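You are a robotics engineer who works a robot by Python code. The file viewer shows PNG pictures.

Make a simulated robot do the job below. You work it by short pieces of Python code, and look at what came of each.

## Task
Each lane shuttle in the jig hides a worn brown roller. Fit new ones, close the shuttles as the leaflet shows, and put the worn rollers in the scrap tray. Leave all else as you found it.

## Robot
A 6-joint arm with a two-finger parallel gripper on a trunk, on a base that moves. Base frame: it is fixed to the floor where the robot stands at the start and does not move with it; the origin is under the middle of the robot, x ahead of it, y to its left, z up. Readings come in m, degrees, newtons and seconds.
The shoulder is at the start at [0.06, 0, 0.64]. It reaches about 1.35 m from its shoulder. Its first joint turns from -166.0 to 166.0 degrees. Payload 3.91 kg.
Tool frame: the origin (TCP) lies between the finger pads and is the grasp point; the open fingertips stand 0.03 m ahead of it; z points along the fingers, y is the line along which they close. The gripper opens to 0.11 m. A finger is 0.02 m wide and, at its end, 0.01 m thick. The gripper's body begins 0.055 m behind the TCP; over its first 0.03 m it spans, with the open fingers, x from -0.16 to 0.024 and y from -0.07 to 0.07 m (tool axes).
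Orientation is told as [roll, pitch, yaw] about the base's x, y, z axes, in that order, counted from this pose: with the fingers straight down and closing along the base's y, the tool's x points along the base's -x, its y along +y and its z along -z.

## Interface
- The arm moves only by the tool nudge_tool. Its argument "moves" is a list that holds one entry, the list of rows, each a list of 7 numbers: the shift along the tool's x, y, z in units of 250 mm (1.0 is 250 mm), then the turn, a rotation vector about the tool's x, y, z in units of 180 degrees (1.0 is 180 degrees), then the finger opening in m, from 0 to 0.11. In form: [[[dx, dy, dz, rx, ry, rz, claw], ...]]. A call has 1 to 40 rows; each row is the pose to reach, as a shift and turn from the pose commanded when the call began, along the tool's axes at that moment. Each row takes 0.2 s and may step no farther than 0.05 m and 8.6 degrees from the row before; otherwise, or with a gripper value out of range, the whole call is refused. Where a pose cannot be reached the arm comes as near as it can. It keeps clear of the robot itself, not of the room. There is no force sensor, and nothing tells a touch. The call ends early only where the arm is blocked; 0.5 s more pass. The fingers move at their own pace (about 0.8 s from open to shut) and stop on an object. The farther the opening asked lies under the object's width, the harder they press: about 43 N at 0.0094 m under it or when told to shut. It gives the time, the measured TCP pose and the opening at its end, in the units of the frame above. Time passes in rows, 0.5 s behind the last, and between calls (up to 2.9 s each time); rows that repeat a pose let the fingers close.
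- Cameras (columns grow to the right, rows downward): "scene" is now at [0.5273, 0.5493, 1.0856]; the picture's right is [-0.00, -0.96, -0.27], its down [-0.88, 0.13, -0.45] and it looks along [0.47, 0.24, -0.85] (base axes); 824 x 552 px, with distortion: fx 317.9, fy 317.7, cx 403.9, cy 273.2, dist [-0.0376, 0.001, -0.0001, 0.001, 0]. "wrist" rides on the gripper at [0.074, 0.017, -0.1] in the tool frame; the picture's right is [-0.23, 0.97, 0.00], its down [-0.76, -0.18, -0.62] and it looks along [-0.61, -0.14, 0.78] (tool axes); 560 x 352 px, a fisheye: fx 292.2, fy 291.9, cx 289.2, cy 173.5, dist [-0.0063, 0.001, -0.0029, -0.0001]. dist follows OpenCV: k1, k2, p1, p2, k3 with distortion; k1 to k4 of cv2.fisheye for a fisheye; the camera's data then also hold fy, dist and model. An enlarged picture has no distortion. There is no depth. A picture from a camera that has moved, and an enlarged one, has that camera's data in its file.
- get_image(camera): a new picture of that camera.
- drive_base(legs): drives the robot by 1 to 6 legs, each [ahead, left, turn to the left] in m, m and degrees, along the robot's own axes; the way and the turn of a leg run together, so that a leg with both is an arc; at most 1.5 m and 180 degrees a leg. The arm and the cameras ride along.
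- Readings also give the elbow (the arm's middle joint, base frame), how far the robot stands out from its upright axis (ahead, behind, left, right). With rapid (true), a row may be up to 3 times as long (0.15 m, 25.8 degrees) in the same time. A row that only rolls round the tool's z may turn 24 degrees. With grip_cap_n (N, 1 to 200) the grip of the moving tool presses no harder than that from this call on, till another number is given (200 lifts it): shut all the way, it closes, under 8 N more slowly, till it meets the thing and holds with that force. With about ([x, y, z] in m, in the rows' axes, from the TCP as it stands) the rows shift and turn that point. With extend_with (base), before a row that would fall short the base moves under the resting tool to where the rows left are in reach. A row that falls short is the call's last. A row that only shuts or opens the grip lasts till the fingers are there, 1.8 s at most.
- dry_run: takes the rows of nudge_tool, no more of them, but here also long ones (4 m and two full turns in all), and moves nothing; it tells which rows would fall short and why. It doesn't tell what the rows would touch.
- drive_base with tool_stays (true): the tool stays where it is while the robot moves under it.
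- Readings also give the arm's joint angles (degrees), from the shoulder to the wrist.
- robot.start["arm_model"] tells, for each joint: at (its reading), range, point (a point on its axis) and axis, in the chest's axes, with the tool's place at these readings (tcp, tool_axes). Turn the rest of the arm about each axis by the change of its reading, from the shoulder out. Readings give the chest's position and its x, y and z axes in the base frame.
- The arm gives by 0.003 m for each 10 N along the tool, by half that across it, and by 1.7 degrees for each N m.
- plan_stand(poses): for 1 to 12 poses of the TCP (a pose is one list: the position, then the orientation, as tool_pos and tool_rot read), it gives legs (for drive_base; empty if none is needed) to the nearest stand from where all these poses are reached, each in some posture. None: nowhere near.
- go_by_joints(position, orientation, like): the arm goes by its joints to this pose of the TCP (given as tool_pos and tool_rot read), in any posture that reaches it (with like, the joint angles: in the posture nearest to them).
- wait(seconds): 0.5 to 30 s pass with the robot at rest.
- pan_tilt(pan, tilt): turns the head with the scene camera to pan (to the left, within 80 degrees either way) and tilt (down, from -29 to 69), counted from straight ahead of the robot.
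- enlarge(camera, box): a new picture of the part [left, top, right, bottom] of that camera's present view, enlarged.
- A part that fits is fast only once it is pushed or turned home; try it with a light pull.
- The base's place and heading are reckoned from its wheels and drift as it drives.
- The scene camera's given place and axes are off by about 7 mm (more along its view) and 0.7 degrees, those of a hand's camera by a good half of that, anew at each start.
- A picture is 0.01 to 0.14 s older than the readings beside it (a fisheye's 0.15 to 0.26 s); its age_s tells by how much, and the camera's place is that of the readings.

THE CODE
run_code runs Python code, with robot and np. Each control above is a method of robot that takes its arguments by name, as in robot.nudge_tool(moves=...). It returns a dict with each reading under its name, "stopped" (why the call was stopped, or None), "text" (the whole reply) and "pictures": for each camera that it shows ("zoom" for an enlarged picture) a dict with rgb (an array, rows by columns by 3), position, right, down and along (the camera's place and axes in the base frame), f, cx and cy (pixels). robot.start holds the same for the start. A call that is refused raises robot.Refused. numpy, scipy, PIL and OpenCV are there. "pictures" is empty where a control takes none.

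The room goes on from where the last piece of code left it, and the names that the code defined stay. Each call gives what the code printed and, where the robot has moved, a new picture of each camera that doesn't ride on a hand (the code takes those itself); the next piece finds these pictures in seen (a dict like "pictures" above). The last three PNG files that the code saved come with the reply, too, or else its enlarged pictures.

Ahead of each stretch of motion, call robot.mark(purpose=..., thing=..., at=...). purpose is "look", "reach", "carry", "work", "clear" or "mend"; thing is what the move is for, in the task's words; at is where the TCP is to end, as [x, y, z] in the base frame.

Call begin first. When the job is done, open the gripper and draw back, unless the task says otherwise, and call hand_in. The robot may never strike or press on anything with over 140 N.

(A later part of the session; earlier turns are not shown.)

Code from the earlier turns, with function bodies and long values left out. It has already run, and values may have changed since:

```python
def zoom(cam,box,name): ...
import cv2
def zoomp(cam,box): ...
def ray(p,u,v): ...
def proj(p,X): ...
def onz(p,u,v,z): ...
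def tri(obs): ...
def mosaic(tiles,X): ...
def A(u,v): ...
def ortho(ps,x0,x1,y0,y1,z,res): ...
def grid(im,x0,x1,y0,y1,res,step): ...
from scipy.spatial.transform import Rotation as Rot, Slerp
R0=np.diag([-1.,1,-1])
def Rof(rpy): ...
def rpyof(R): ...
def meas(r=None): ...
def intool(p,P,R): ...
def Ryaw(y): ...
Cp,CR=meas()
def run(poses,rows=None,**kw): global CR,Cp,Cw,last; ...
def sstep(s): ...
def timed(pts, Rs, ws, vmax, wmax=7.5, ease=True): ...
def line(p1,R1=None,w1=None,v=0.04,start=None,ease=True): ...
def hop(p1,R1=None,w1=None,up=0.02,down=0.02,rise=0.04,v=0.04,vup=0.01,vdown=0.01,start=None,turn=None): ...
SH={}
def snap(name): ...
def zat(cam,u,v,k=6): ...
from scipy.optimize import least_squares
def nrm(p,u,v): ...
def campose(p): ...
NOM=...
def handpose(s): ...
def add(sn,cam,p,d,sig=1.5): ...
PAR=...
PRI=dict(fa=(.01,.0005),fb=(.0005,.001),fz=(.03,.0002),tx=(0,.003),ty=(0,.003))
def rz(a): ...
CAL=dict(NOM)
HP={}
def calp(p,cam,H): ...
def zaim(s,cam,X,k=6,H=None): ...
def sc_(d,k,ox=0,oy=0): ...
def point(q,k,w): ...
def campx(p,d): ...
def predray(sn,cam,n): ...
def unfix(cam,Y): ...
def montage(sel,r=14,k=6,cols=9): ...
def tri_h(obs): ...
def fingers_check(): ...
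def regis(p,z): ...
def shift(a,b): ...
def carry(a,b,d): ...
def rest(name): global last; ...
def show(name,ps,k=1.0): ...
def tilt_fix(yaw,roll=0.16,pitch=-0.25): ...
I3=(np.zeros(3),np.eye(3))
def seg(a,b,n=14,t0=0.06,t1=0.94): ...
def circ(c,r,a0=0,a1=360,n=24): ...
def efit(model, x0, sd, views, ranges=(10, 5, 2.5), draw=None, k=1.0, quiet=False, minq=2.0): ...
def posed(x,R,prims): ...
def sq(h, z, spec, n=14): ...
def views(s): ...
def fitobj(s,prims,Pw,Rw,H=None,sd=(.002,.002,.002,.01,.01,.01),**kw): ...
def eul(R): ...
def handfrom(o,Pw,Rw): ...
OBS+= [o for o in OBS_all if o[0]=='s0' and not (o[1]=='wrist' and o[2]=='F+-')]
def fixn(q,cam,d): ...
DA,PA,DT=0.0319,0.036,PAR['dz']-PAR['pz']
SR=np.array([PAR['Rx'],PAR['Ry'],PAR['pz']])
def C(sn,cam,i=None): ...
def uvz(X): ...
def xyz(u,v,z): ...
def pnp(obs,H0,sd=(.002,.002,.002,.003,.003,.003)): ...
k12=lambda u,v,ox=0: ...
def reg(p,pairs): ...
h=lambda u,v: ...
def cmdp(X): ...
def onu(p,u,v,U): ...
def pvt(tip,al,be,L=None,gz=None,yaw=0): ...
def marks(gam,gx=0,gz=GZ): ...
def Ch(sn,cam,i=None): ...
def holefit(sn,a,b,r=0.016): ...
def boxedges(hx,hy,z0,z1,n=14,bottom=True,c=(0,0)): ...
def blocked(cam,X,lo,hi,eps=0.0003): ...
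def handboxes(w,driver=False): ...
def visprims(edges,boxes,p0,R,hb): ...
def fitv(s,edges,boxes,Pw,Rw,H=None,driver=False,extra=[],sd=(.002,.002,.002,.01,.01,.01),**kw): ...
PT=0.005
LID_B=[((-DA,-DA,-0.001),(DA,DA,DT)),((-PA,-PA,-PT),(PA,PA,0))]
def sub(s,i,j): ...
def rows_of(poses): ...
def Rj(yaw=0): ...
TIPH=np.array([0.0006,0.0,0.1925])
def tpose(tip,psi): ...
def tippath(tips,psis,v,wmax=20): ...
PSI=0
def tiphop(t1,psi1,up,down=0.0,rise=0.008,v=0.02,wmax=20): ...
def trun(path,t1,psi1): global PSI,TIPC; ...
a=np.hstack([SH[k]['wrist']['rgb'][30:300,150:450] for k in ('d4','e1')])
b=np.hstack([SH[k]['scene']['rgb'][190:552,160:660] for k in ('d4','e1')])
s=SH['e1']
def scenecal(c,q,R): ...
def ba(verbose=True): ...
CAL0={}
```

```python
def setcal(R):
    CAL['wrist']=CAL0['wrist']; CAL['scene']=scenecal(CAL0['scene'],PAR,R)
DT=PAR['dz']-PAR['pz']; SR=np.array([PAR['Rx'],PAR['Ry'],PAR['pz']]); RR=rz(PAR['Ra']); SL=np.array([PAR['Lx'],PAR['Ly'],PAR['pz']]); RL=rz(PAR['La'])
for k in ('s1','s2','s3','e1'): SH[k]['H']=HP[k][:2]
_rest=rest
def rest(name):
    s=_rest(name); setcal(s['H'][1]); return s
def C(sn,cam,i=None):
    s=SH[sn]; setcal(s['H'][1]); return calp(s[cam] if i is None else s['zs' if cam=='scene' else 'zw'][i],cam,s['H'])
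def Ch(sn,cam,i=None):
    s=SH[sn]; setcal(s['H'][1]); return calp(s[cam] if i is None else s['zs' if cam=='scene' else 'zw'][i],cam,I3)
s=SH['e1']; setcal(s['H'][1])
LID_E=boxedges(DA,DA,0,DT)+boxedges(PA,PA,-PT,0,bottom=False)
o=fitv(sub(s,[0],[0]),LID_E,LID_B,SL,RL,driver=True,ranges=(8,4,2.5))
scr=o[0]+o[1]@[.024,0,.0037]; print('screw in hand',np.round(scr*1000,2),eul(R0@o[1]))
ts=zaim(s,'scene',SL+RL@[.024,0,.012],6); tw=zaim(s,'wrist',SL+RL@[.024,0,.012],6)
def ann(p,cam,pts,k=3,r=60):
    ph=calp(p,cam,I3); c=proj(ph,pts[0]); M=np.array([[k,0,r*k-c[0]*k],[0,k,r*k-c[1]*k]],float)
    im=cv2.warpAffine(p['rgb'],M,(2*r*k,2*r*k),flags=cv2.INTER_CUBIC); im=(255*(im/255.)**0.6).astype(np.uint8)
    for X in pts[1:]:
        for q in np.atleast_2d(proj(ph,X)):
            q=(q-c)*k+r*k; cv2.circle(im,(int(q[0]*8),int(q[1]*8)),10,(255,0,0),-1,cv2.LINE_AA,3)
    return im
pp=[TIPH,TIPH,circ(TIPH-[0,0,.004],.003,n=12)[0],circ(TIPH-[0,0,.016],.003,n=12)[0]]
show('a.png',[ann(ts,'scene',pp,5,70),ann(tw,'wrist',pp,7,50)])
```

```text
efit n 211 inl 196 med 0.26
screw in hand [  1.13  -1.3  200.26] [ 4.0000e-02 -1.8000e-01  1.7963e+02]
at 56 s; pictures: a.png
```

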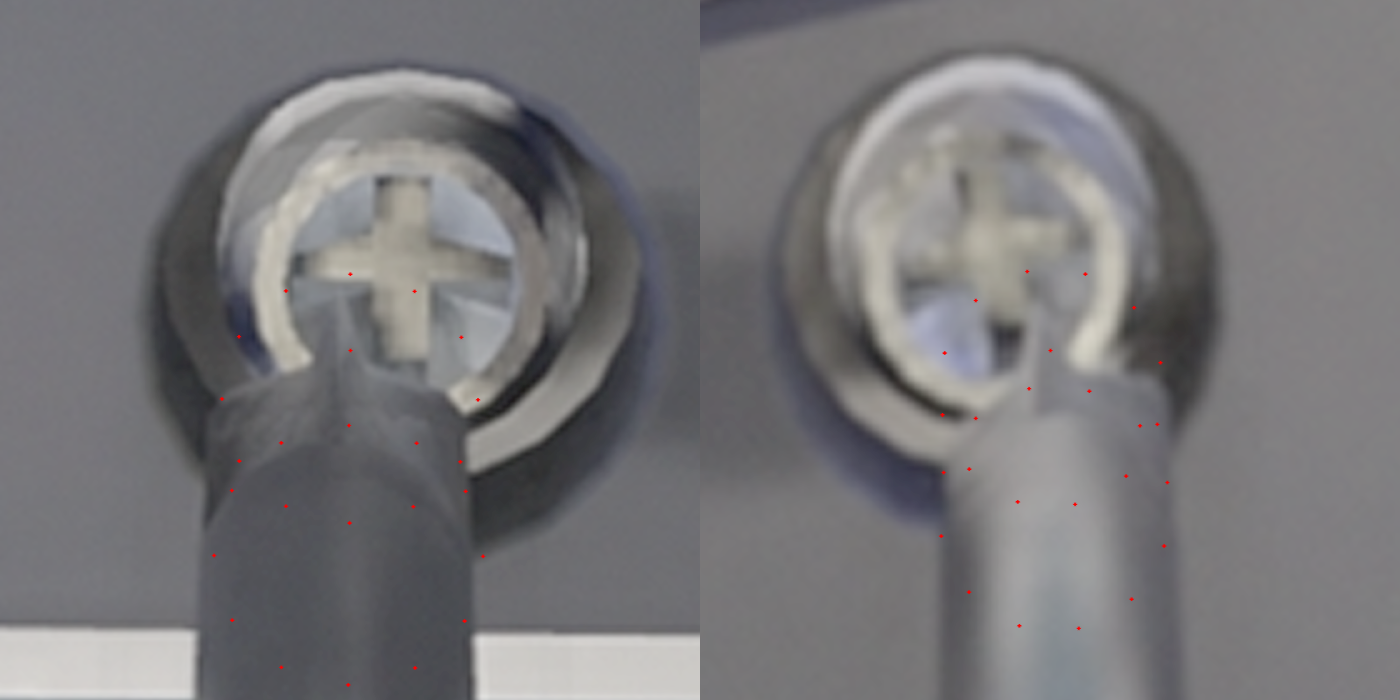

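```python
a_,b_=calp(ts,'scene',I3),calp(tw,'wrist',I3); ca,cb=proj(a_,TIPH),proj(b_,TIPH)
for k,(pa,pb) in {'+y':((207,405),(1165,385)),'-y':((465,415),(945,455))}.items():
    X,e=tri([(a_,*(ca+(np.array(pa)-350)/5)),(b_,*(cb+(np.array(pb)-[1050,350])/7))]); print(k,np.round(X*1000,2),e)
TIPH=np.array([0.0005,0.00025,0.1925]); TIPC=Cp+Ryaw(17.9+PSI)@TIPH
def look_screw(name,S,su,draw=None,quiet=False):
    s=rest(name); P_,R_=(SL,RL) if S=='L' else (SR,RR)
    s['zs']=[zaim(s,'scene',P_,3.4)]; s['zw']=[zaim(s,'wrist',P_,4)]
    o=fitv(s,LID_E,LID_B,P_,R_,driver=True,ranges=(14,8,4,2.5),sd=(.002,.002,.002,.004,.004,.01),quiet=True)
    scr=o[0]+o[1]@[su*.024,0,.0037]; d=o[1].T@(TIPH-scr); s['o']=o
    tc=RR.T@(TIPC-(P_+R_@[su*.024,0,.0037]))
    print('   tip - seated head (u,v,z) mm',np.round(d*1000,2),' true-cmd',np.round((d-tc)*1000,2),'lid rot',eul(R0@o[1]))
    if draw:
        ts=zaim(s,'scene',P_+R_@[su*.024,0,.008],6); tw=zaim(s,'wrist',P_+R_@[su*.024,0,.008],6); s['ts'],s['tw']=ts,tw
        show(draw,[ann(ts,'scene',[scr],4,70),ann(tw,'wrist',[scr],5,56)])
    return d
d=o[1].T@(TIPH-scr); print(d)
ta=TIPC-RR@[d[0],d[1],0.003]; tb=TIPC-RR@d-[0,0,0.0025]
robot.mark(purpose="work",thing="left shuttle's far screw",at=tpose(tb,PSI)[0].tolist())
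trun(tippath([TIPC,ta,tb],[PSI]*3,0.003),tb,PSI)
d=look_screw('e2','L',1,'a.png')
```

```text
+y [  0.34   3.19 187.07] [array([1.1, 0.1]), array([ 0.7, -0.1])]
-y [  0.2   -2.84 185.88] [array([1.4, 0.1]), array([ 0.8, -0.1])]
[-0.00059313 -0.00154711  0.0077624 ]
t 57.1 stop None pos [0.5501, 0.7922, 1.0505] rot [0.1, 0.0, -161.8] w 0.0309 err mm [-0.3  1.8  1.3] deg [-0.26  0.02  0.05] J [-2.8, -12.1, 0.0, 104.1, -0.1, 87.9, 164.5]
e2 hand [0.5501 0.7912 1.0511] [ 9.000e-02  7.000e-02 -1.617e+02] vs cmd [-0.3  0.7  1.8] read [0.55, 0.7922, 1.0505] w 0.0309
   tip - seated head (u,v,z) mm [ 0.57  0.59 -2.14]  true-cmd [0.53 1.23 0.37] lid rot [ 0.000e+00 -1.500e-01  1.796e+02]
at 58 s; pictures: scene, a.png
```

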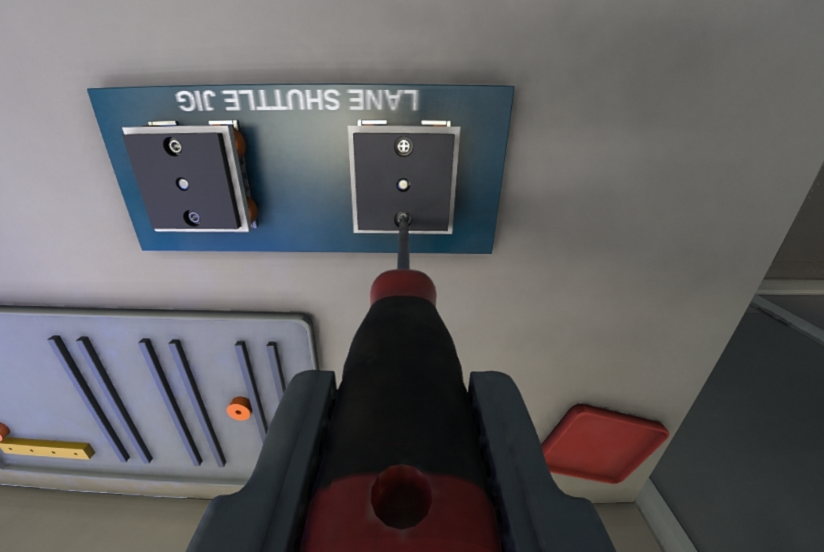

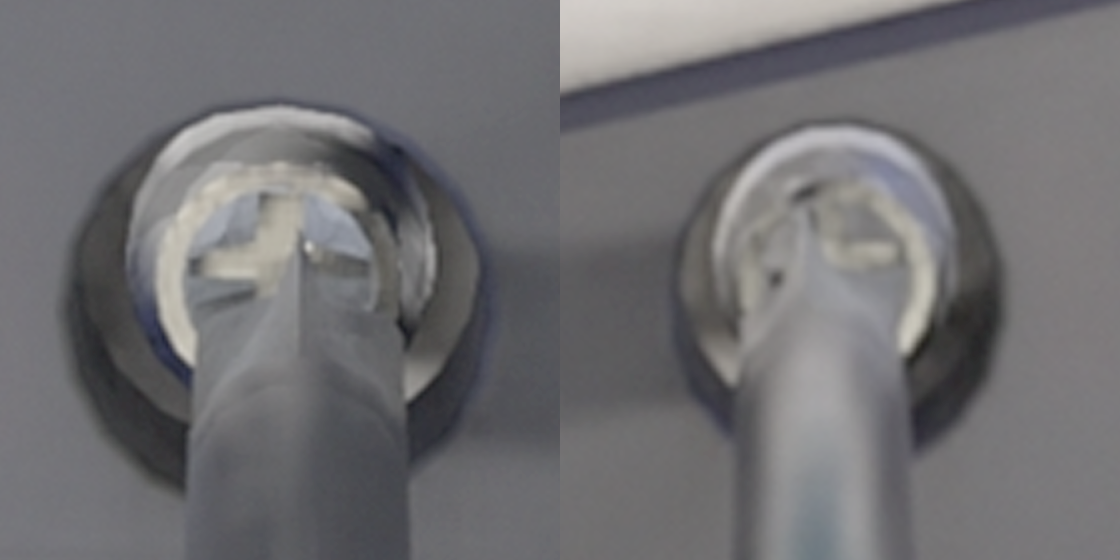

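```python
TIPH=np.array([0.0004,0.0002,0.1895]); TIPC=Cp+Ryaw(17.9+PSI)@TIPH
tb=TIPC+RR@[-0.0004,-0.0005,-0.0048]
trun(tippath([TIPC,TIPC+RR@[-0.0004,-0.0005,-0.001],tb],[PSI]*3,0.002),tb,PSI)
d=look_screw('e3','L',1,'a.png')
```

```text
t 58.7 stop None pos [0.5501, 0.7912, 1.0465] rot [0.1, 0.1, -161.8] w 0.0309 err mm [-0.1  1.4  2.1] deg [-0.23 -0.07  0.05] J [-2.6, -12.2, 0.0, 104.5, 0.0, 87.5, 164.4]
e3 hand [0.5489 0.7903 1.046 ] [ 2.0000e-02  1.0000e-01 -1.6178e+02] vs cmd [-1.3  0.5  1.5] read [0.5502, 0.7911, 1.0465] w 0.0309
   tip - seated head (u,v,z) mm [-0.08  0.1  -2.17]  true-cmd [0.38 1.2  2.14] lid rot [ 5.0000e-02 -0.0000e+00  1.7961e+02]
at 59 s; pictures: scene, a.png
```

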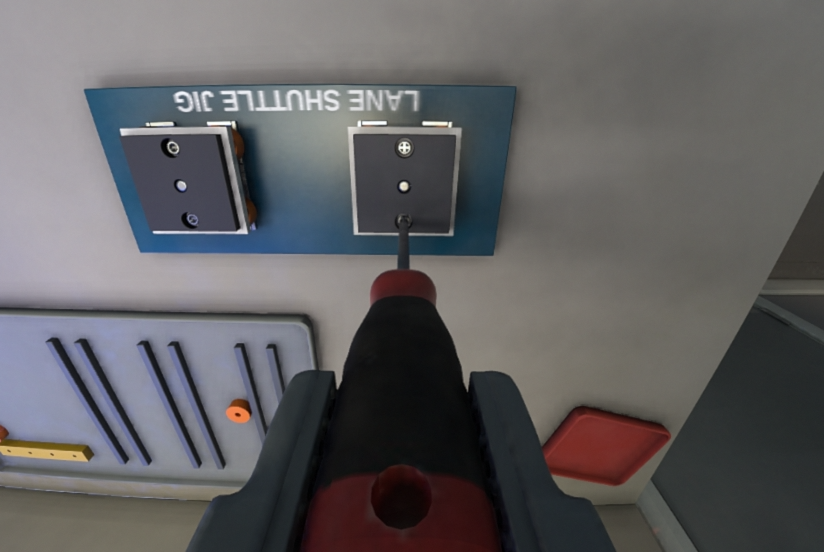

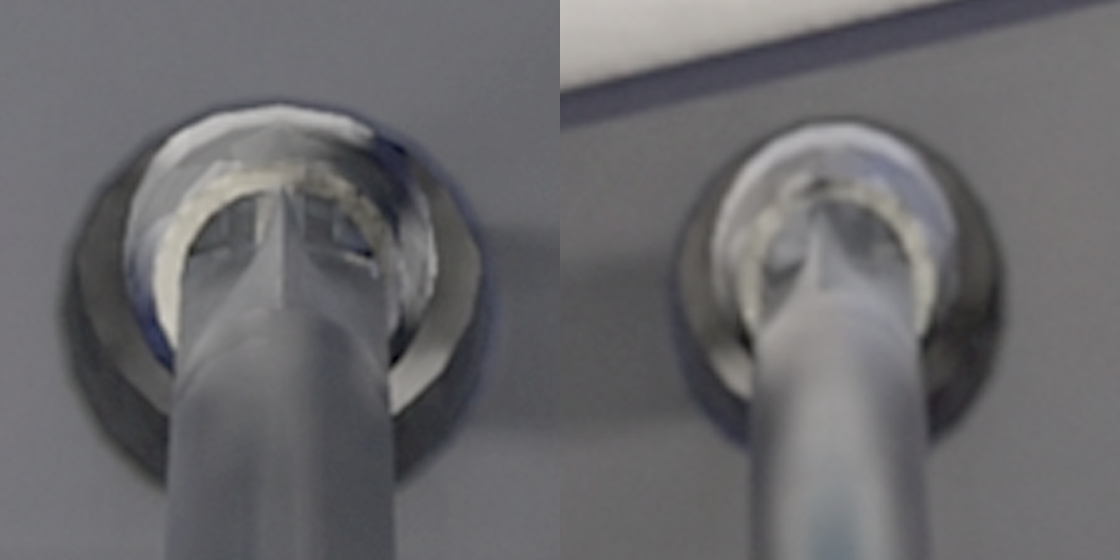

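```python
def turnpath(psi1,t1=None,wmax=20,t0=None,psi0=None):
    t0=TIPC if t0 is None else t0; psi0=PSI if psi0 is None else psi0; t1=t0 if t1 is None else t1
    x=np.linspace(0,1,60); return tippath([t0+(t1-t0)*k for k in x],psi0+(psi1-psi0)*x,0.01,wmax)
robot.mark(purpose="work",thing="left shuttle's far screw",at=tpose(TIPC,-90)[0].tolist())
trun(turnpath(-90,wmax=12),TIPC,-90)
d=look_screw('e4','L',1,'a.png')
s=SH['e4']; show('b.png',s['zs']+s['zw'])
```

```text
t 61.6 stop None pos [0.5507, 0.7907, 1.0484] rot [0.1, 0.1, -72.0] w 0.0309 err mm [0.1 1.4 4. ] deg [-0.04 -0.01 -0.15] J [-2.5, -12.1, 0.0, 104.4, 0.1, 87.6, 74.5]
e4 hand [0.5503 0.79   1.0468] [  0.17   0.16 -71.97] vs cmd [-0.2  0.7  2.3] read [0.5507, 0.7906, 1.0484] w 0.0309
   tip - seated head (u,v,z) mm [-0.05  0.11 -1.86]  true-cmd [0.41 1.21 2.45] lid rot [-2.400e-01  9.000e-02  9.009e+01]
at 62 s; pictures: scene, a.png, b.png
```

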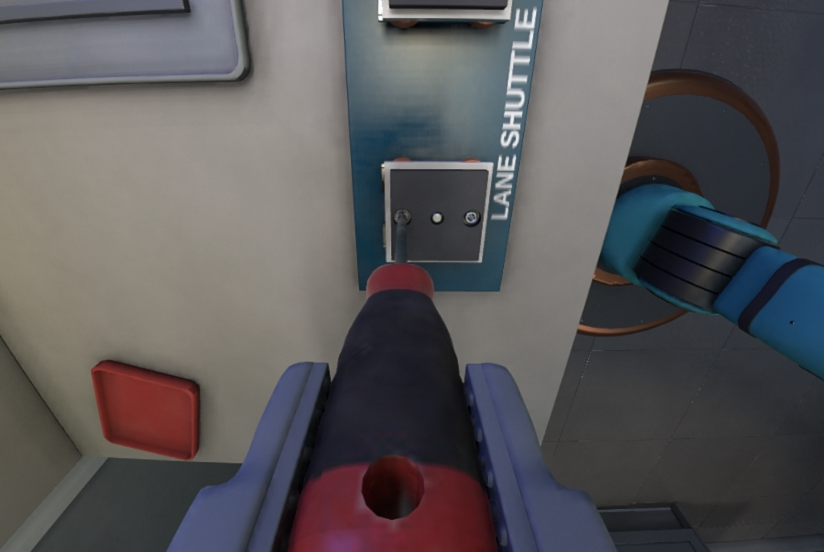

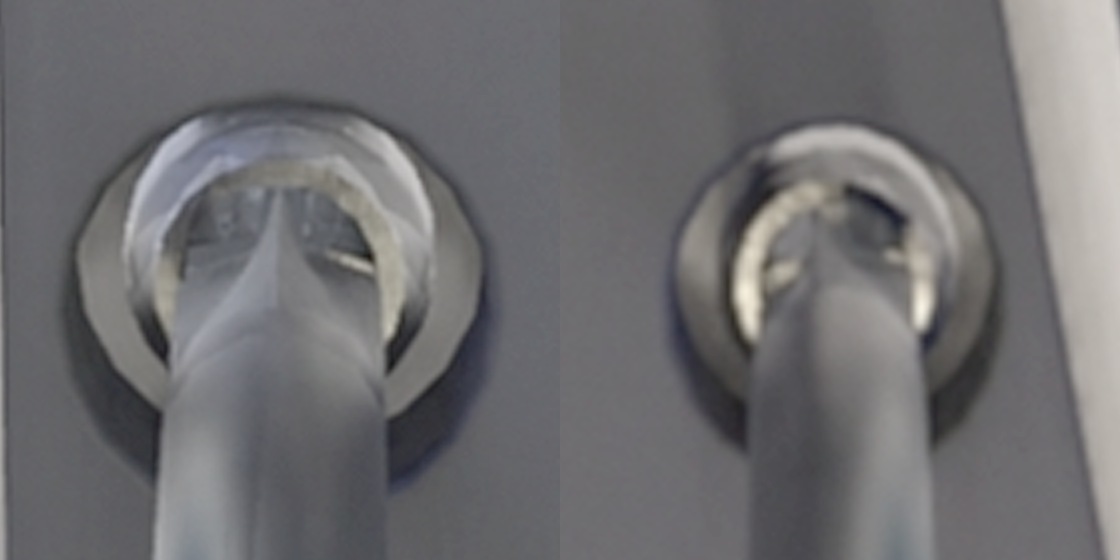

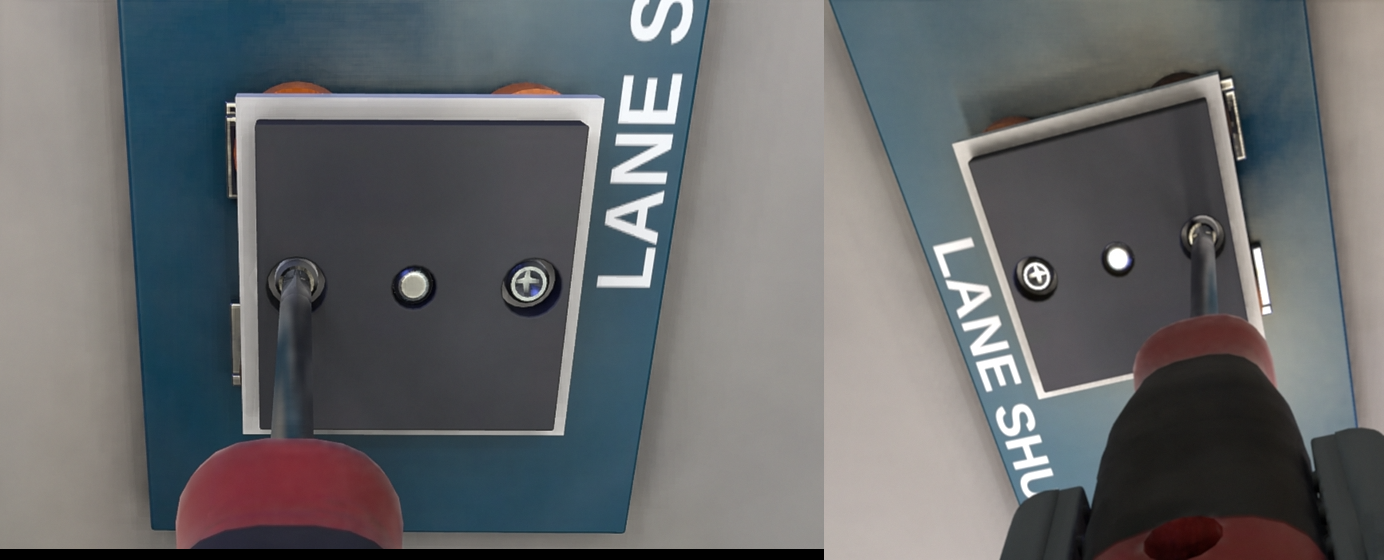

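```python
t1=TIPC+[0,0,0.0008]
trun(turnpath(90,t1),t1,90)
d=look_screw('e5','L',1,'a.png')
```

```text
t 65.0 stop None pos [0.5511, 0.7908, 1.0468] rot [-0.1, -0.1, 108.1] w 0.0309 err mm [0.4 0.6 1.6] deg [-0.04 -0.01 -0.05] J [-2.7, -12.1, 0.0, 104.4, 0.0, 87.7, -105.5]
e5 hand [0.5495 0.7913 1.0475] [2.0000e-02 2.0000e-02 1.0815e+02] vs cmd [-1.2  1.   2.2] read [0.5511, 0.7908, 1.0468] w 0.0309
   tip - seated head (u,v,z) mm [-0.15 -0.11 -1.55]  true-cmd [0.31 0.99 1.96] lid rot [ 6.000e-02 -7.000e-02 -9.011e+01]
at 65 s; pictures: scene, a.png
```

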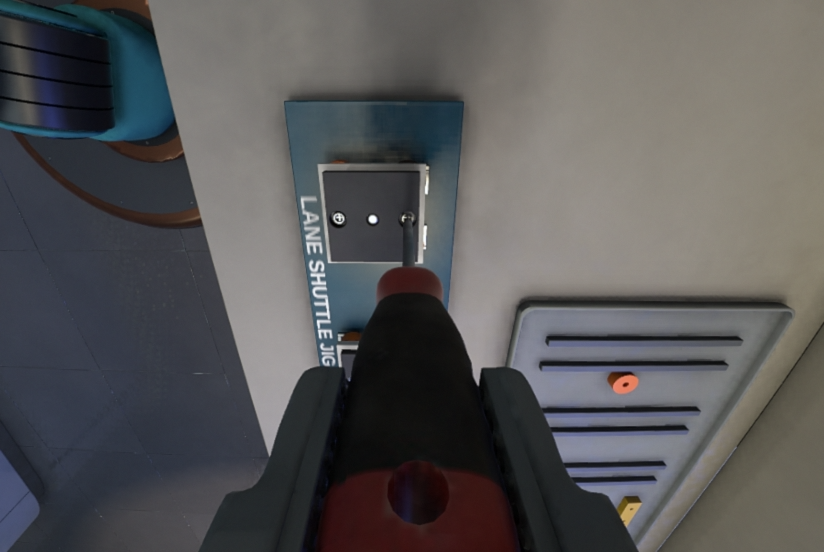

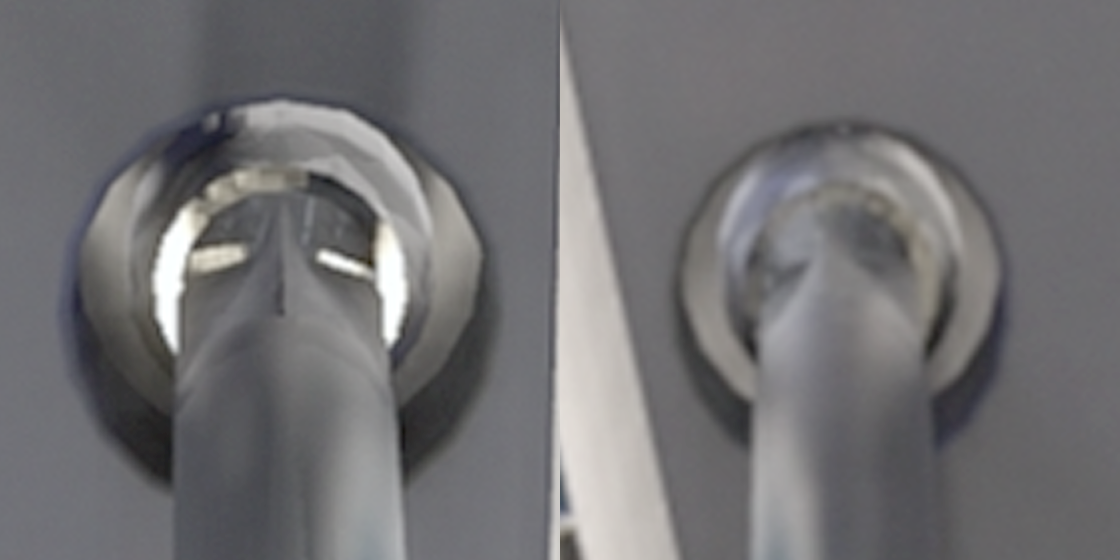

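```python
def liftback(psi1,h=0.0058):
    t1=TIPC+[0,0,h]
    return tippath([TIPC,t1],[PSI]*2,0.004)[-2:]+turnpath(psi1,t0=t1,wmax=23), t1
p,t1=liftback(-180)
trun(p,t1,-180)
d=look_screw('e6','L',1,'a.png')
```

```text
t 69.1 stop None pos [0.5498, 0.7898, 1.0515] rot [0.0, 0.0, -161.8] w 0.0309 err mm [-0.4 -0.   0.5] deg [-0.16  0.05  0.05] J [-2.6, -12.1, 0.0, 104.0, 0.0, 88.1, 164.5]
e6 hand [0.5502 0.7906 1.0516] [ 1.1000e-01  1.0000e-02 -1.6172e+02] vs cmd [0.  0.7 0.5] read [0.5499, 0.7898, 1.0515] w 0.0309
   tip - seated head (u,v,z) mm [-0.06 -0.38  2.14]  true-cmd [ 0.4   0.72 -0.15] lid rot [ 3.0000e-02 -2.8000e-01  1.7981e+02]
at 70 s; pictures: scene, a.png
```

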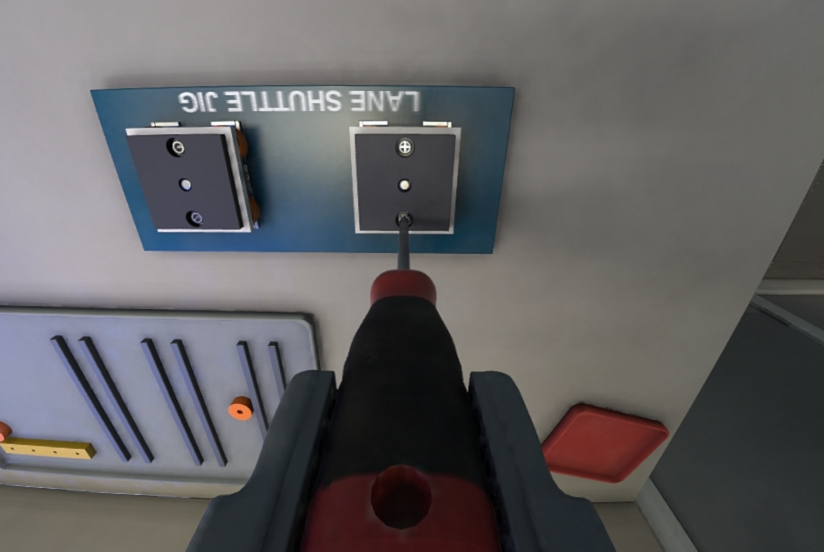

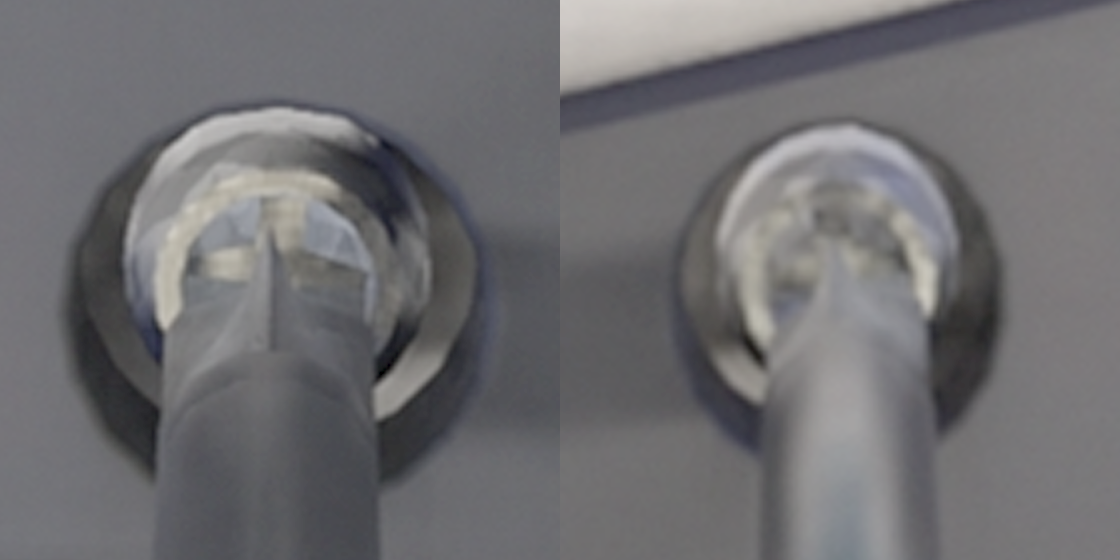

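```python
def cyc(zc,psi0,psi1,dz,first=False,h=0.0055,xy=None,wmax=23):
    # zc: commanded tip height on seating; turn from psi0 to psi1 while moving dz
    path=[]; t=TIPC.copy()
    if not first:
        t=TIPC+[0,0,h]; path+=tippath([TIPC,t],[PSI]*2,0.004)[-2:]+turnpath(psi0,t0=t,wmax=23)
    a=np.array([*(TIPC[:2] if xy is None else xy),zc]); b=a+[0,0,dz]
    path+=tippath([t,a],[PSI if first else psi0,psi0],0.004)+turnpath(psi1,b,t0=a,psi0=psi0,wmax=wmax)
    trun(path,b,psi1)
HZ=SR[2]+0.0037
def unscrew(S,su,z,n,first,psi0=-183,psi1=90,tag='u'):
    for i in range(n):
        cyc(HZ+z-0.0017,psi0,psi1,0.0006,first=first and i==0)
        d=look_screw(tag,S,su,'a.png'); rise=d[2]-z; z=d[2]; print('   >>> rise',round(rise*1000,2),'head up',round(z*1000+2.17,2))
        if not 0.0003<rise<0.001: break
    return z
robot.mark(purpose="work",thing="left shuttle's far screw",at=tpose(TIPC,90)[0].tolist())
zLf=unscrew('L',1,-0.00155,3,True)
```

```text
t 73.4 stop None pos [0.5493, 0.7909, 1.0481] rot [0.0, 0.0, 108.4] w 0.0309 err mm [-1.4  0.7  2. ] deg [-0.16  0.05  0.25] J [-2.7, -12.1, 0.0, 104.3, 0.0, 87.7, -105.6]
u hand [0.5498 0.7908 1.0482] [ -0.11   0.16 108.34] vs cmd [-0.9  0.6  2.1] read [0.5492, 0.7909, 1.0481] w 0.0309
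   tip - seated head (u,v,z) mm [-0.15 -0.06 -0.92]  true-cmd [0.31 1.03 1.73] lid rot [ 1.000e-01  7.000e-02 -9.026e+01]
   >>> rise 0.63 head up 1.25
t 81.0 stop None pos [0.5508, 0.7898, 1.0486] rot [0.0, 0.0, 108.3] w 0.0309 err mm [ 0.1 -0.4  1.9] deg [-0.16  0.05  0.15] J [-2.7, -12.1, 0.0, 104.2, 0.0, 87.8, -105.5]
u hand [0.5506 0.7917 1.0479] [5.0000e-02 1.3000e-01 1.0824e+02] vs cmd [-0.1  1.4  1.2] read [0.5508, 0.7898, 1.0486] w 0.0309
   tip - seated head (u,v,z) mm [-0.1  -0.21 -0.32]  true-cmd [0.36 0.89 1.7 ] lid rot [ 1.800e-01 -6.000e-02 -9.011e+01]
   >>> rise 0.6 head up 1.85
t 88.5 stop None pos [0.5498, 0.7908, 1.0485] rot [0.0, -0.1, 108.0] w 0.0309 err mm [-0.9  0.6  1.2] deg [-0.07  0.08 -0.15] J [-2.7, -12.1, 0.0, 104.1, 0.0, 87.9, -105.4]
u hand [0.5492 0.7915 1.0491] [1.3000e-01 3.0000e-02 1.0809e+02] vs cmd [-1.5  1.3  1.8] read [0.5498, 0.7908, 1.0485] w 0.0309
   tip - seated head (u,v,z) mm [-0.15 -0.01  0.23]  true-cmd [0.31 1.09 1.65] lid rot [ 1.000e-02 -1.400e-01 -8.996e+01]
   >>> rise 0.55 head up 2.4
at 89 s; pictures: scene, a.png
```

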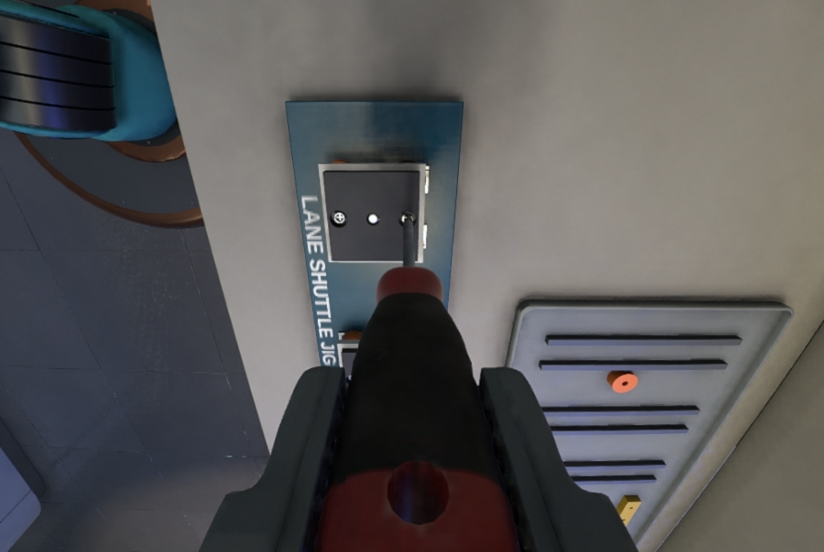

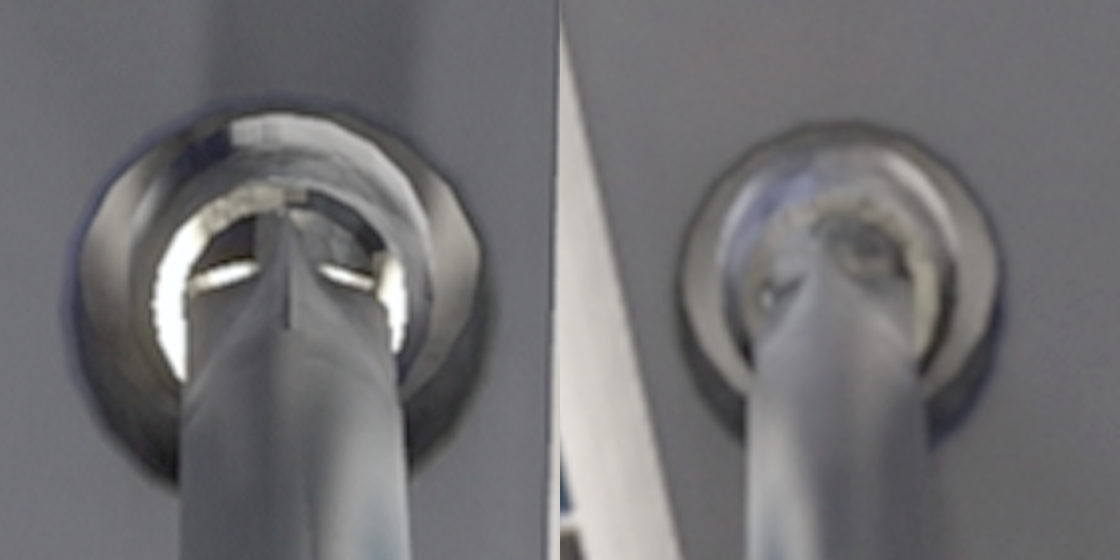

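```python
zLf=unscrew('L',1,zLf,6,False)
```

```text
t 96.0 stop None pos [0.5497, 0.792, 1.0489] rot [0.0, -0.1, 108.1] w 0.0309 err mm [-1.   1.8  1. ] deg [-0.07  0.08 -0.05] J [-2.7, -12.1, 0.0, 104.1, 0.0, 88.0, -105.4]
u hand [0.5499 0.7905 1.0502] [9.0000e-02 3.0000e-02 1.0811e+02] vs cmd [-0.8  0.3  2.4] read [0.5497, 0.792, 1.0489] w 0.0309
   tip - seated head (u,v,z) mm [-0.2  -0.05  0.85]  true-cmd [0.25 1.05 1.72] lid rot [ 2.000e-02 -1.400e-01 -8.988e+01]
   >>> rise 0.62 head up 3.02
t 103.5 stop None pos [0.5497, 0.792, 1.0491] rot [-0.1, -0.1, 108.1] w 0.0309 err mm [-1.   1.8  0.6] deg [-0.04 -0.01 -0.05] J [-2.7, -12.1, 0.0, 104.1, 0.0, 88.0, -105.5]
u hand [0.55   0.7906 1.0505] [2.0000e-02 2.0000e-02 1.0819e+02] vs cmd [-0.7  0.3  2. ] read [0.5497, 0.792, 1.0491] w 0.0309
   tip - seated head (u,v,z) mm [ 0.09 -0.06  1.08]  true-cmd [0.54 1.03 1.33] lid rot [ 1.50e-01 -6.00e-02 -8.99e+01]
   >>> rise 0.23 head up 3.25
at 104 s; pictures: scene, a.png
```

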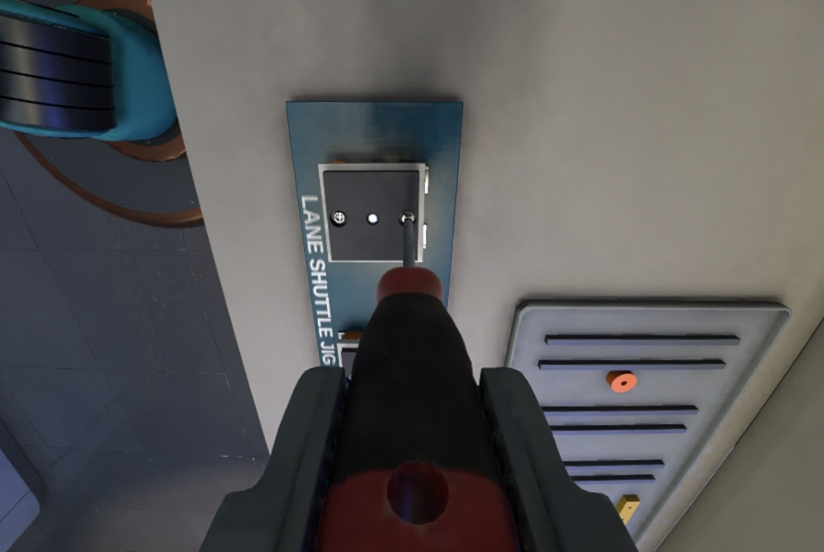

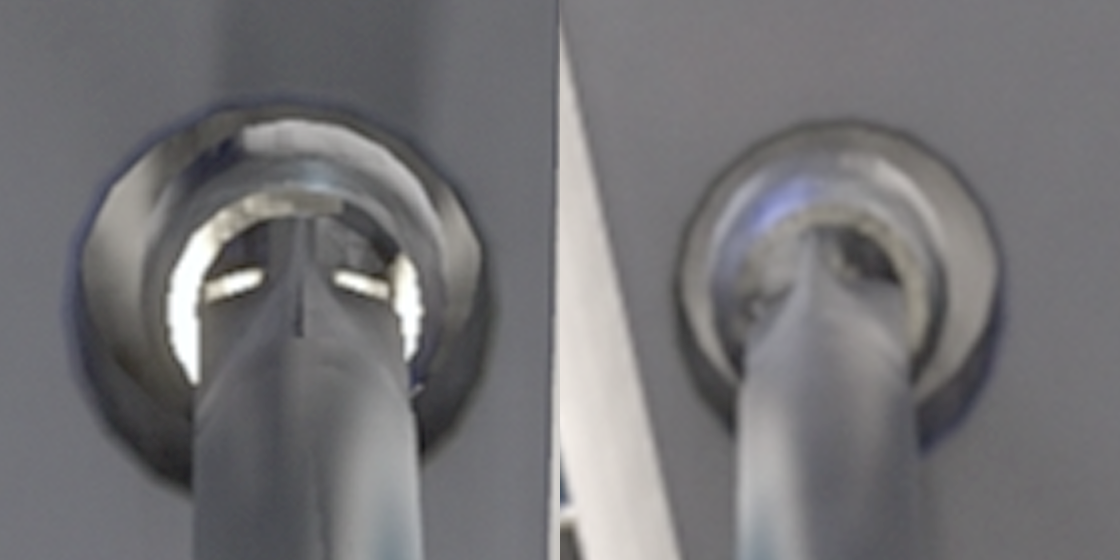

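```python
TC=np.array([0.0004,0.0009,0.0])  # true minus commanded at the tip, jig axes
def screwpos(S,su,z): 
    P_,R_=(SL,RL) if S=='L' else (SR,RR); return P_+R_@[su*.024,0,.0037+z]
def goto_screw(S,su,psi,z=0.003,up=0.009,tag='h'):
    t1=screwpos(S,su,z)-RR@TC
    robot.mark(purpose="reach",thing=("left" if S=='L' else "right")+" shuttle's "+("far" if su>0 else "near")+" screw",at=tpose(t1,psi)[0].tolist())
    trun(tiphop(t1,psi,up,down=0.003,rise=0.004,wmax=23),t1,psi)
    return look_screw(tag,S,su,'a.png')
d=goto_screw('L',-1,-180)
```

```text
t 107.8 stop None pos [0.5049, 0.7765, 1.0516] rot [-0.1, -0.1, -161.6] w 0.0309 err mm [ 0.4  1.1 -0.1] deg [-0.1   0.18  0.25] J [-0.9, -16.5, 0.0, 107.5, 0.2, 89.0, 162.4]
h hand [0.5044 0.7768 1.0524] [-2.1000e-01 -4.0000e-02 -1.6201e+02] vs cmd [-0.1  1.5  0.7] read [0.5051, 0.7749, 1.0521] w 0.0309
   tip - seated head (u,v,z) mm [0.09 1.13 2.97]  true-cmd [ 0.49  2.03 -0.03] lid rot [  -0.42   -0.19 -179.71]
at 108 s; pictures: scene, a.png
```

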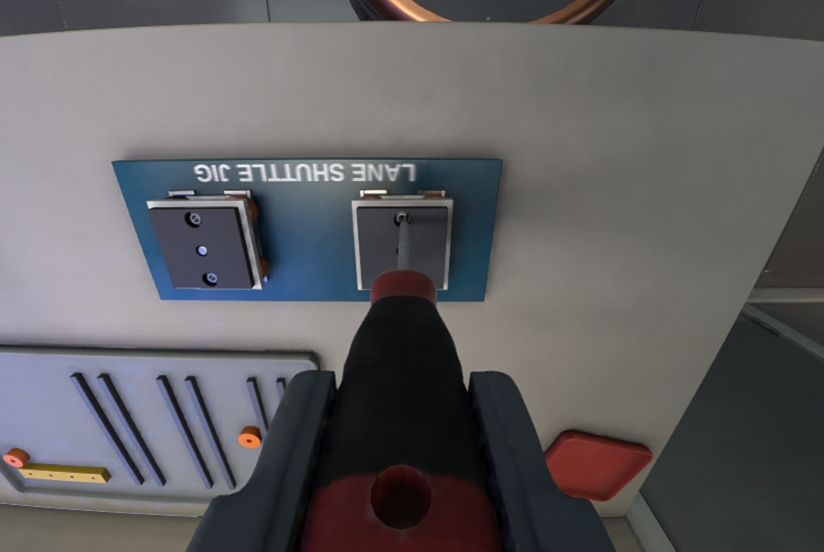

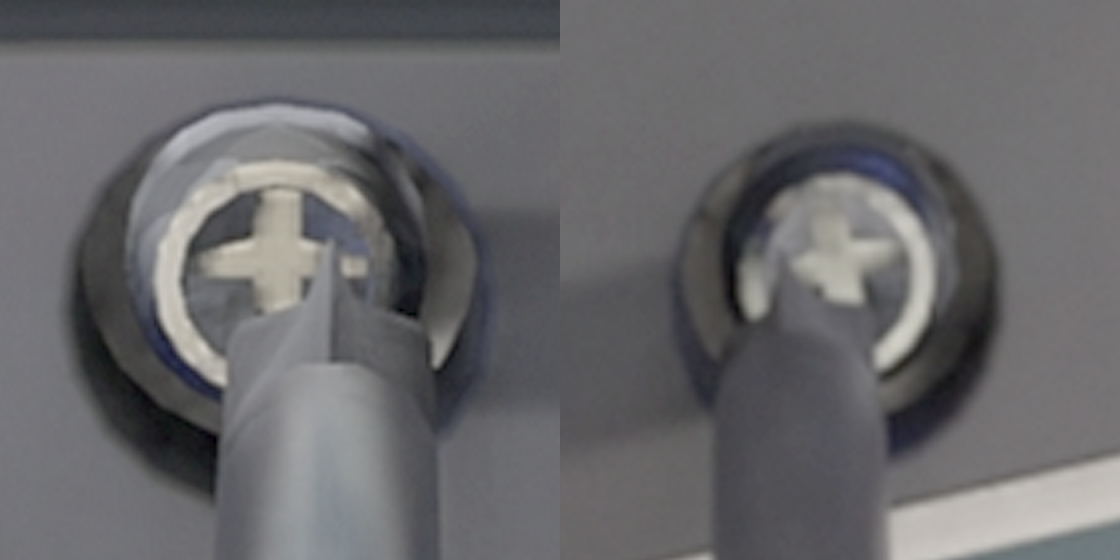

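```python
def settip(v):
    global TIPH,TIPC
    TIPH=np.array(v); TIPC=Cp+Ryaw(17.9+PSI)@TIPH
def seat(S,su,d,zc,gain=0.85,psi=None,tag='h2'):
    psi=PSI if psi is None else psi
    ta=TIPC-RR@[d[0]*gain,d[1]*gain,0.0012]; tb=ta.copy(); tb[2]=HZ+zc
    robot.mark(purpose="work",thing=("left" if S=='L' else "right")+" shuttle's "+("far" if su>0 else "near")+" screw",at=tpose(tb,psi)[0].tolist())
    trun(tippath([TIPC,ta,tb],[PSI,psi,psi],0.0025),tb,psi)
    return look_screw(tag,S,su,'a.png')
def unscrew_all(S,su):
    t1=TIPC+[0,0,0.0007]; trun(turnpath(90,t1),t1,90)
    d=look_screw('u',S,su,'a.png')
    if not -0.0019<d[2]<-0.0012: print('CHECK'); return d[2]
    return unscrew(S,su,d[2],5,False)
settip([0.0004,-0.0001,0.1895])
d=seat('L',-1,d+[0,0.0003,0],-0.0039)
if abs(d[2]+0.00217)<0.0004: zLn=unscrew_all('L',-1)
```

```text
t 109.5 stop None pos [0.5053, 0.7745, 1.0477] rot [-0.3, -0.1, -162.1] w 0.0309 err mm [0.5 0.3 2.9] deg [ 0.09  0.24 -0.25] J [-0.7, -16.5, 0.0, 108.0, 0.2, 88.6, 162.7]
h2 hand [0.5041 0.7749 1.046 ] [-1.0000e-01 -1.0000e-02 -1.6209e+02] vs cmd [-0.7  0.7  1.2] read [0.5051, 0.775, 1.0477] w 0.0309
   tip - seated head (u,v,z) mm [ 0.08  0.02 -2.36]  true-cmd [0.56 1.84 1.54] lid rot [  -0.19   -0.31 -179.77]
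t 113.6 stop None pos [0.5041, 0.7751, 1.0482] rot [0.1, 0.0, 108.0] w 0.0309 err mm [-0.8  0.3  2.7] deg [-0.2   0.15 -0.15] J [-0.9, -16.6, 0.0, 108.0, 0.1, 88.5, -107.1]
u hand [0.5034 0.7756 1.0466] [-6.0000e-02 -2.0000e-02  1.0794e+02] vs cmd [-1.5  0.9  1.1] read [0.5042, 0.7751, 1.0482] w 0.0309
   tip - seated head (u,v,z) mm [-0.14 -0.11 -1.77]  true-cmd [0.34 1.71 1.43] lid rot [ 2.100e-01 -5.000e-02 -8.954e+01]
t 121.2 stop None pos [0.5045, 0.7743, 1.0479] rot [0.2, -0.3, 108.0] w 0.0309 err mm [-0.4 -0.5  2. ] deg [ 0.06  0.33 -0.15] J [-0.8, -16.5, 0.0, 107.9, 0.2, 88.7, -107.3]
u hand [0.5045 0.7758 1.0483] [ 3.0000e-02 -1.8000e-01  1.0816e+02] vs cmd [-0.5  1.1  2.5] read [0.5045, 0.7743, 1.0479] w 0.0309
   tip - seated head (u,v,z) mm [-0.05  0.01 -1.29]  true-cmd [0.43 1.83 1.58] lid rot [ 2.10e-01 -8.00e-02 -8.97e+01]
   >>> rise 0.48 head up 0.88
t 129.0 stop None pos [0.5036, 0.7761, 1.0496] rot [-0.1, -0.2, 108.3] w 0.0309 err mm [-1.3  1.3  3.2] deg [0.06 0.02 0.15] J [-0.8, -16.6, 0.0, 107.9, 0.2, 88.6, -107.6]
u hand [0.5041 0.7757 1.0489] [ -0.14  -0.17 108.41] vs cmd [-0.8  1.   2.5] read [0.5036, 0.776, 1.0496] w 0.0309
   tip - seated head (u,v,z) mm [-0.02 -0.17 -0.69]  true-cmd [0.46 1.65 1.7 ] lid rot [ 1.400e-01  6.000e-02 -9.021e+01]
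   >>> rise 0.6 head up 1.48
t 136.5 stop None pos [0.5033, 0.7761, 1.0488] rot [0.0, -0.2, 108.1] w 0.0309 err mm [-1.6  1.3  1.8] deg [ 0.03  0.11 -0.05] J [-0.8, -16.6, 0.0, 107.9, 0.3, 88.6, -107.4]
u hand [0.5037 0.7754 1.049 ] [ -0.11  -0.14 108.3 ] vs cmd [-1.2  0.6  2.1] read [0.5034, 0.776, 1.0488] w 0.0309
   tip - seated head (u,v,z) mm [-0.09  0.06  0.27]  true-cmd [0.39 1.88 2.06] lid rot [-4.000e-02 -1.000e-01 -9.022e+01]
   >>> rise 0.96 head up 2.44
t 144.1 stop None pos [0.5046, 0.7753, 1.0497] rot [0.1, -0.2, 108.2] w 0.0309 err mm [-0.3  0.5  1.8] deg [-0.01  0.21  0.05] J [-0.8, -16.5, 0.0, 107.7, 0.2, 88.8, -107.6]
u hand [0.5049 0.7748 1.0497] [-6.0000e-02 -1.3000e-01  1.0841e+02] vs cmd [-0.   0.1  1.8] read [0.5046, 0.7753, 1.0497] w 0.0309
   tip - seated head (u,v,z) mm [-0.04  0.05  0.48]  true-cmd [0.43 1.86 1.31] lid rot [ 1.70e-01  1.00e-02 -8.99e+01]
   >>> rise 0.21 head up 2.65
at 145 s; pictures: scene, a.png
```

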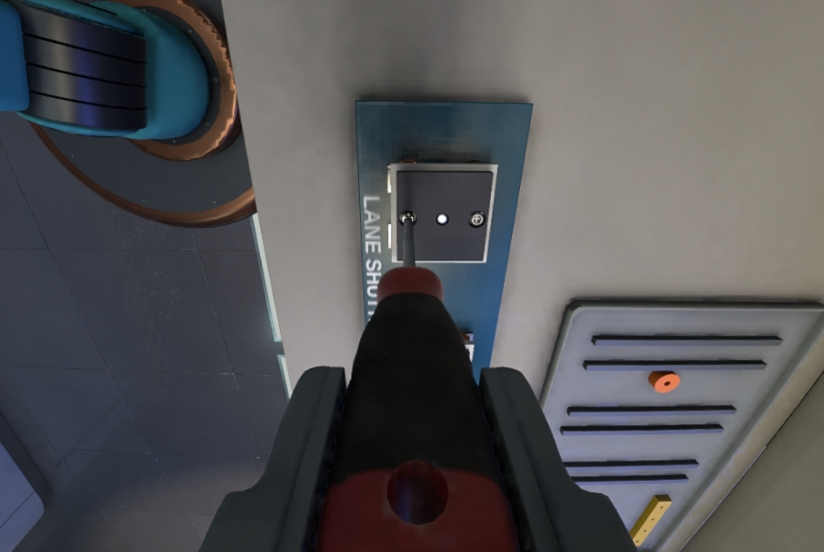

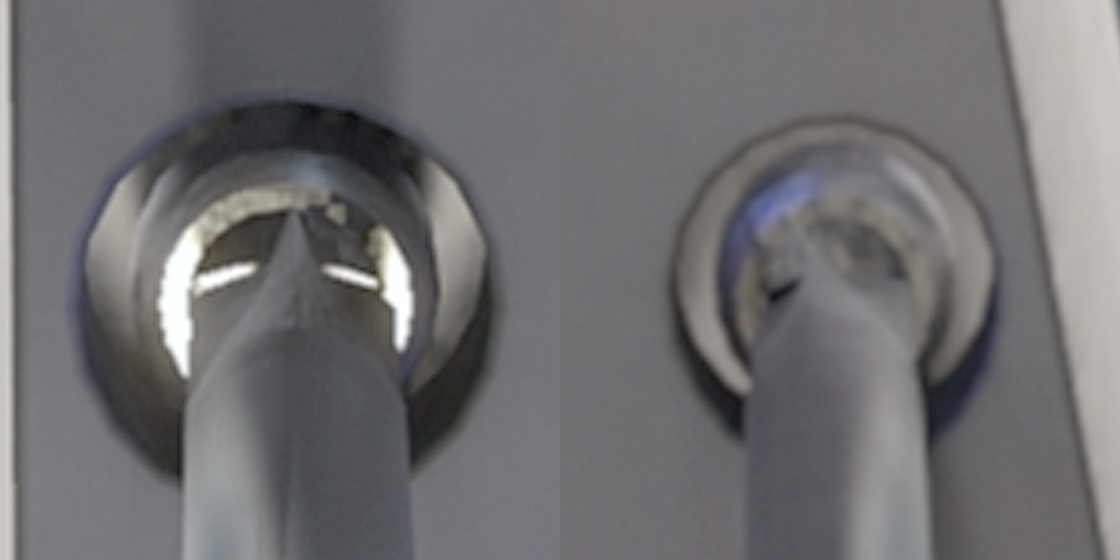

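```python
zLn=unscrew('L',-1,0.00055,1,False)
```

```text
t 151.6 stop None pos [0.5044, 0.7753, 1.0499] rot [-0.1, -0.2, 108.3] w 0.0309 err mm [-0.5  0.5  1.7] deg [0.06 0.02 0.15] J [-0.8, -16.6, 0.0, 107.8, 0.1, 88.7, -107.4]
u hand [0.5031 0.7763 1.0512] [-6.0000e-02  2.0000e-02  1.0831e+02] vs cmd [-1.8  1.6  3. ] read [0.5044, 0.7753, 1.0499] w 0.0309
   tip - seated head (u,v,z) mm [ 0.03 -0.2   0.96]  true-cmd [0.51 1.62 1.51] lid rot [ 2.600e-01 -1.000e-02 -8.974e+01]
   >>> rise 0.41 head up 3.13
at 152 s; pictures: scene, a.png
```

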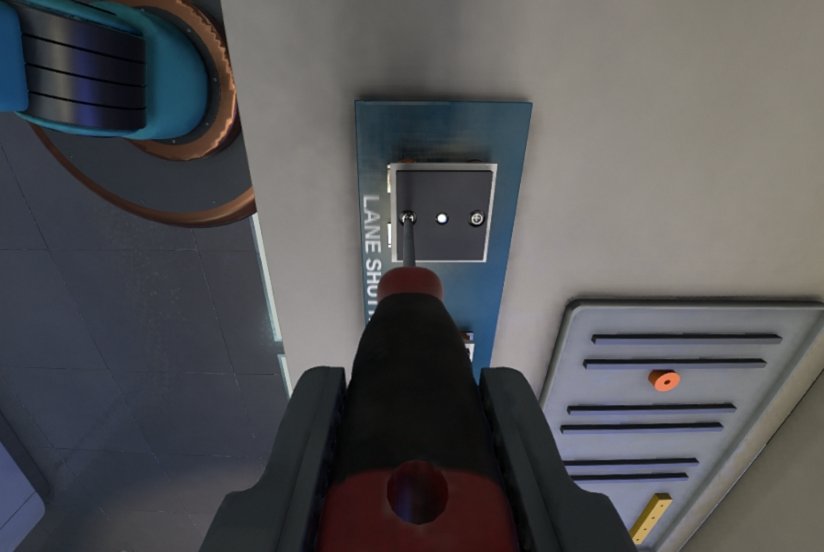

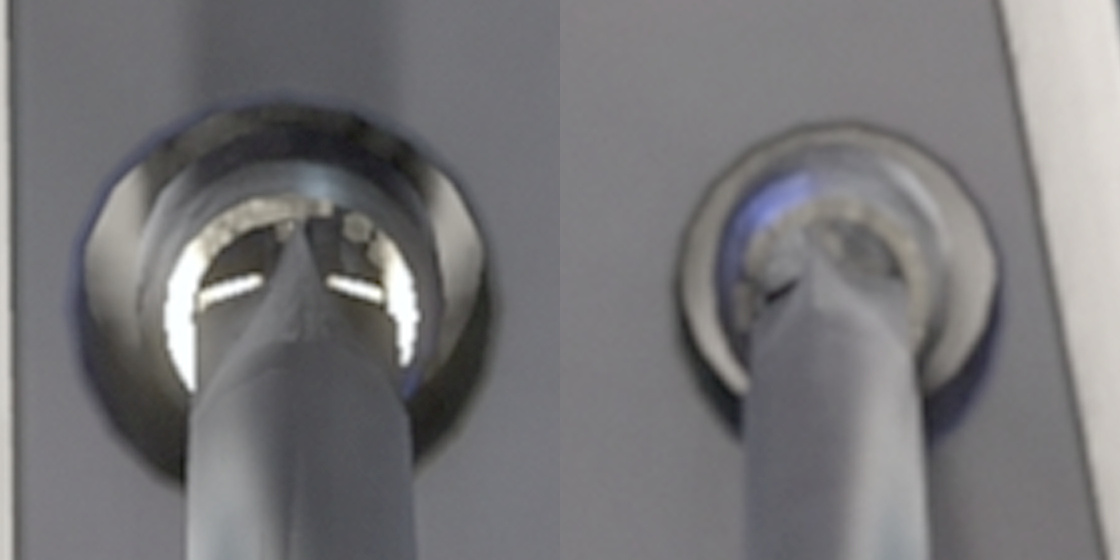

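```python
def unscrew_all(S,su,z0):
    t1=TIPC+[0,0,0.0007]; trun(turnpath(90,t1),t1,90)
    for i in range(1,7):
        d=look_screw('u',S,su,'a.png'); ex=z0+min(0.0006*i,0.00325); print('   >>> up',round((d[2]-z0)*1000,2))
        if abs(d[2]-ex)>0.0006: print('CHECK'); break
        if i<6: cyc(HZ+ex-0.0017,-183,90,0.0006 if i<5 else 0.0003)
    return d[2]
TC=np.array([0.0003,0.0012,0.0])
d=goto_screw('R',-1,-180)
```

```text
t 156.6 stop None pos [0.5502, 0.6351, 1.0538] rot [0.0, 0.2, -161.8] w 0.0309 err mm [-0.6  3.4  2.1] deg [-0.1  -0.14  0.05] J [16.1, -10.4, 0.0, 102.3, 0.2, 87.9, 145.6]
h hand [0.5505 0.6326 1.0508] [-1.1000e-01  2.0000e-01 -1.6171e+02] vs cmd [-0.3  0.9 -1. ] read [0.5499, 0.6351, 1.0535] w 0.0309
   tip - seated head (u,v,z) mm [0.01 1.72 2.84]  true-cmd [ 0.31  2.92 -0.16] lid rot [-1.7000e-01  6.0000e-02  1.7957e+02]
at 157 s; pictures: scene, a.png
```

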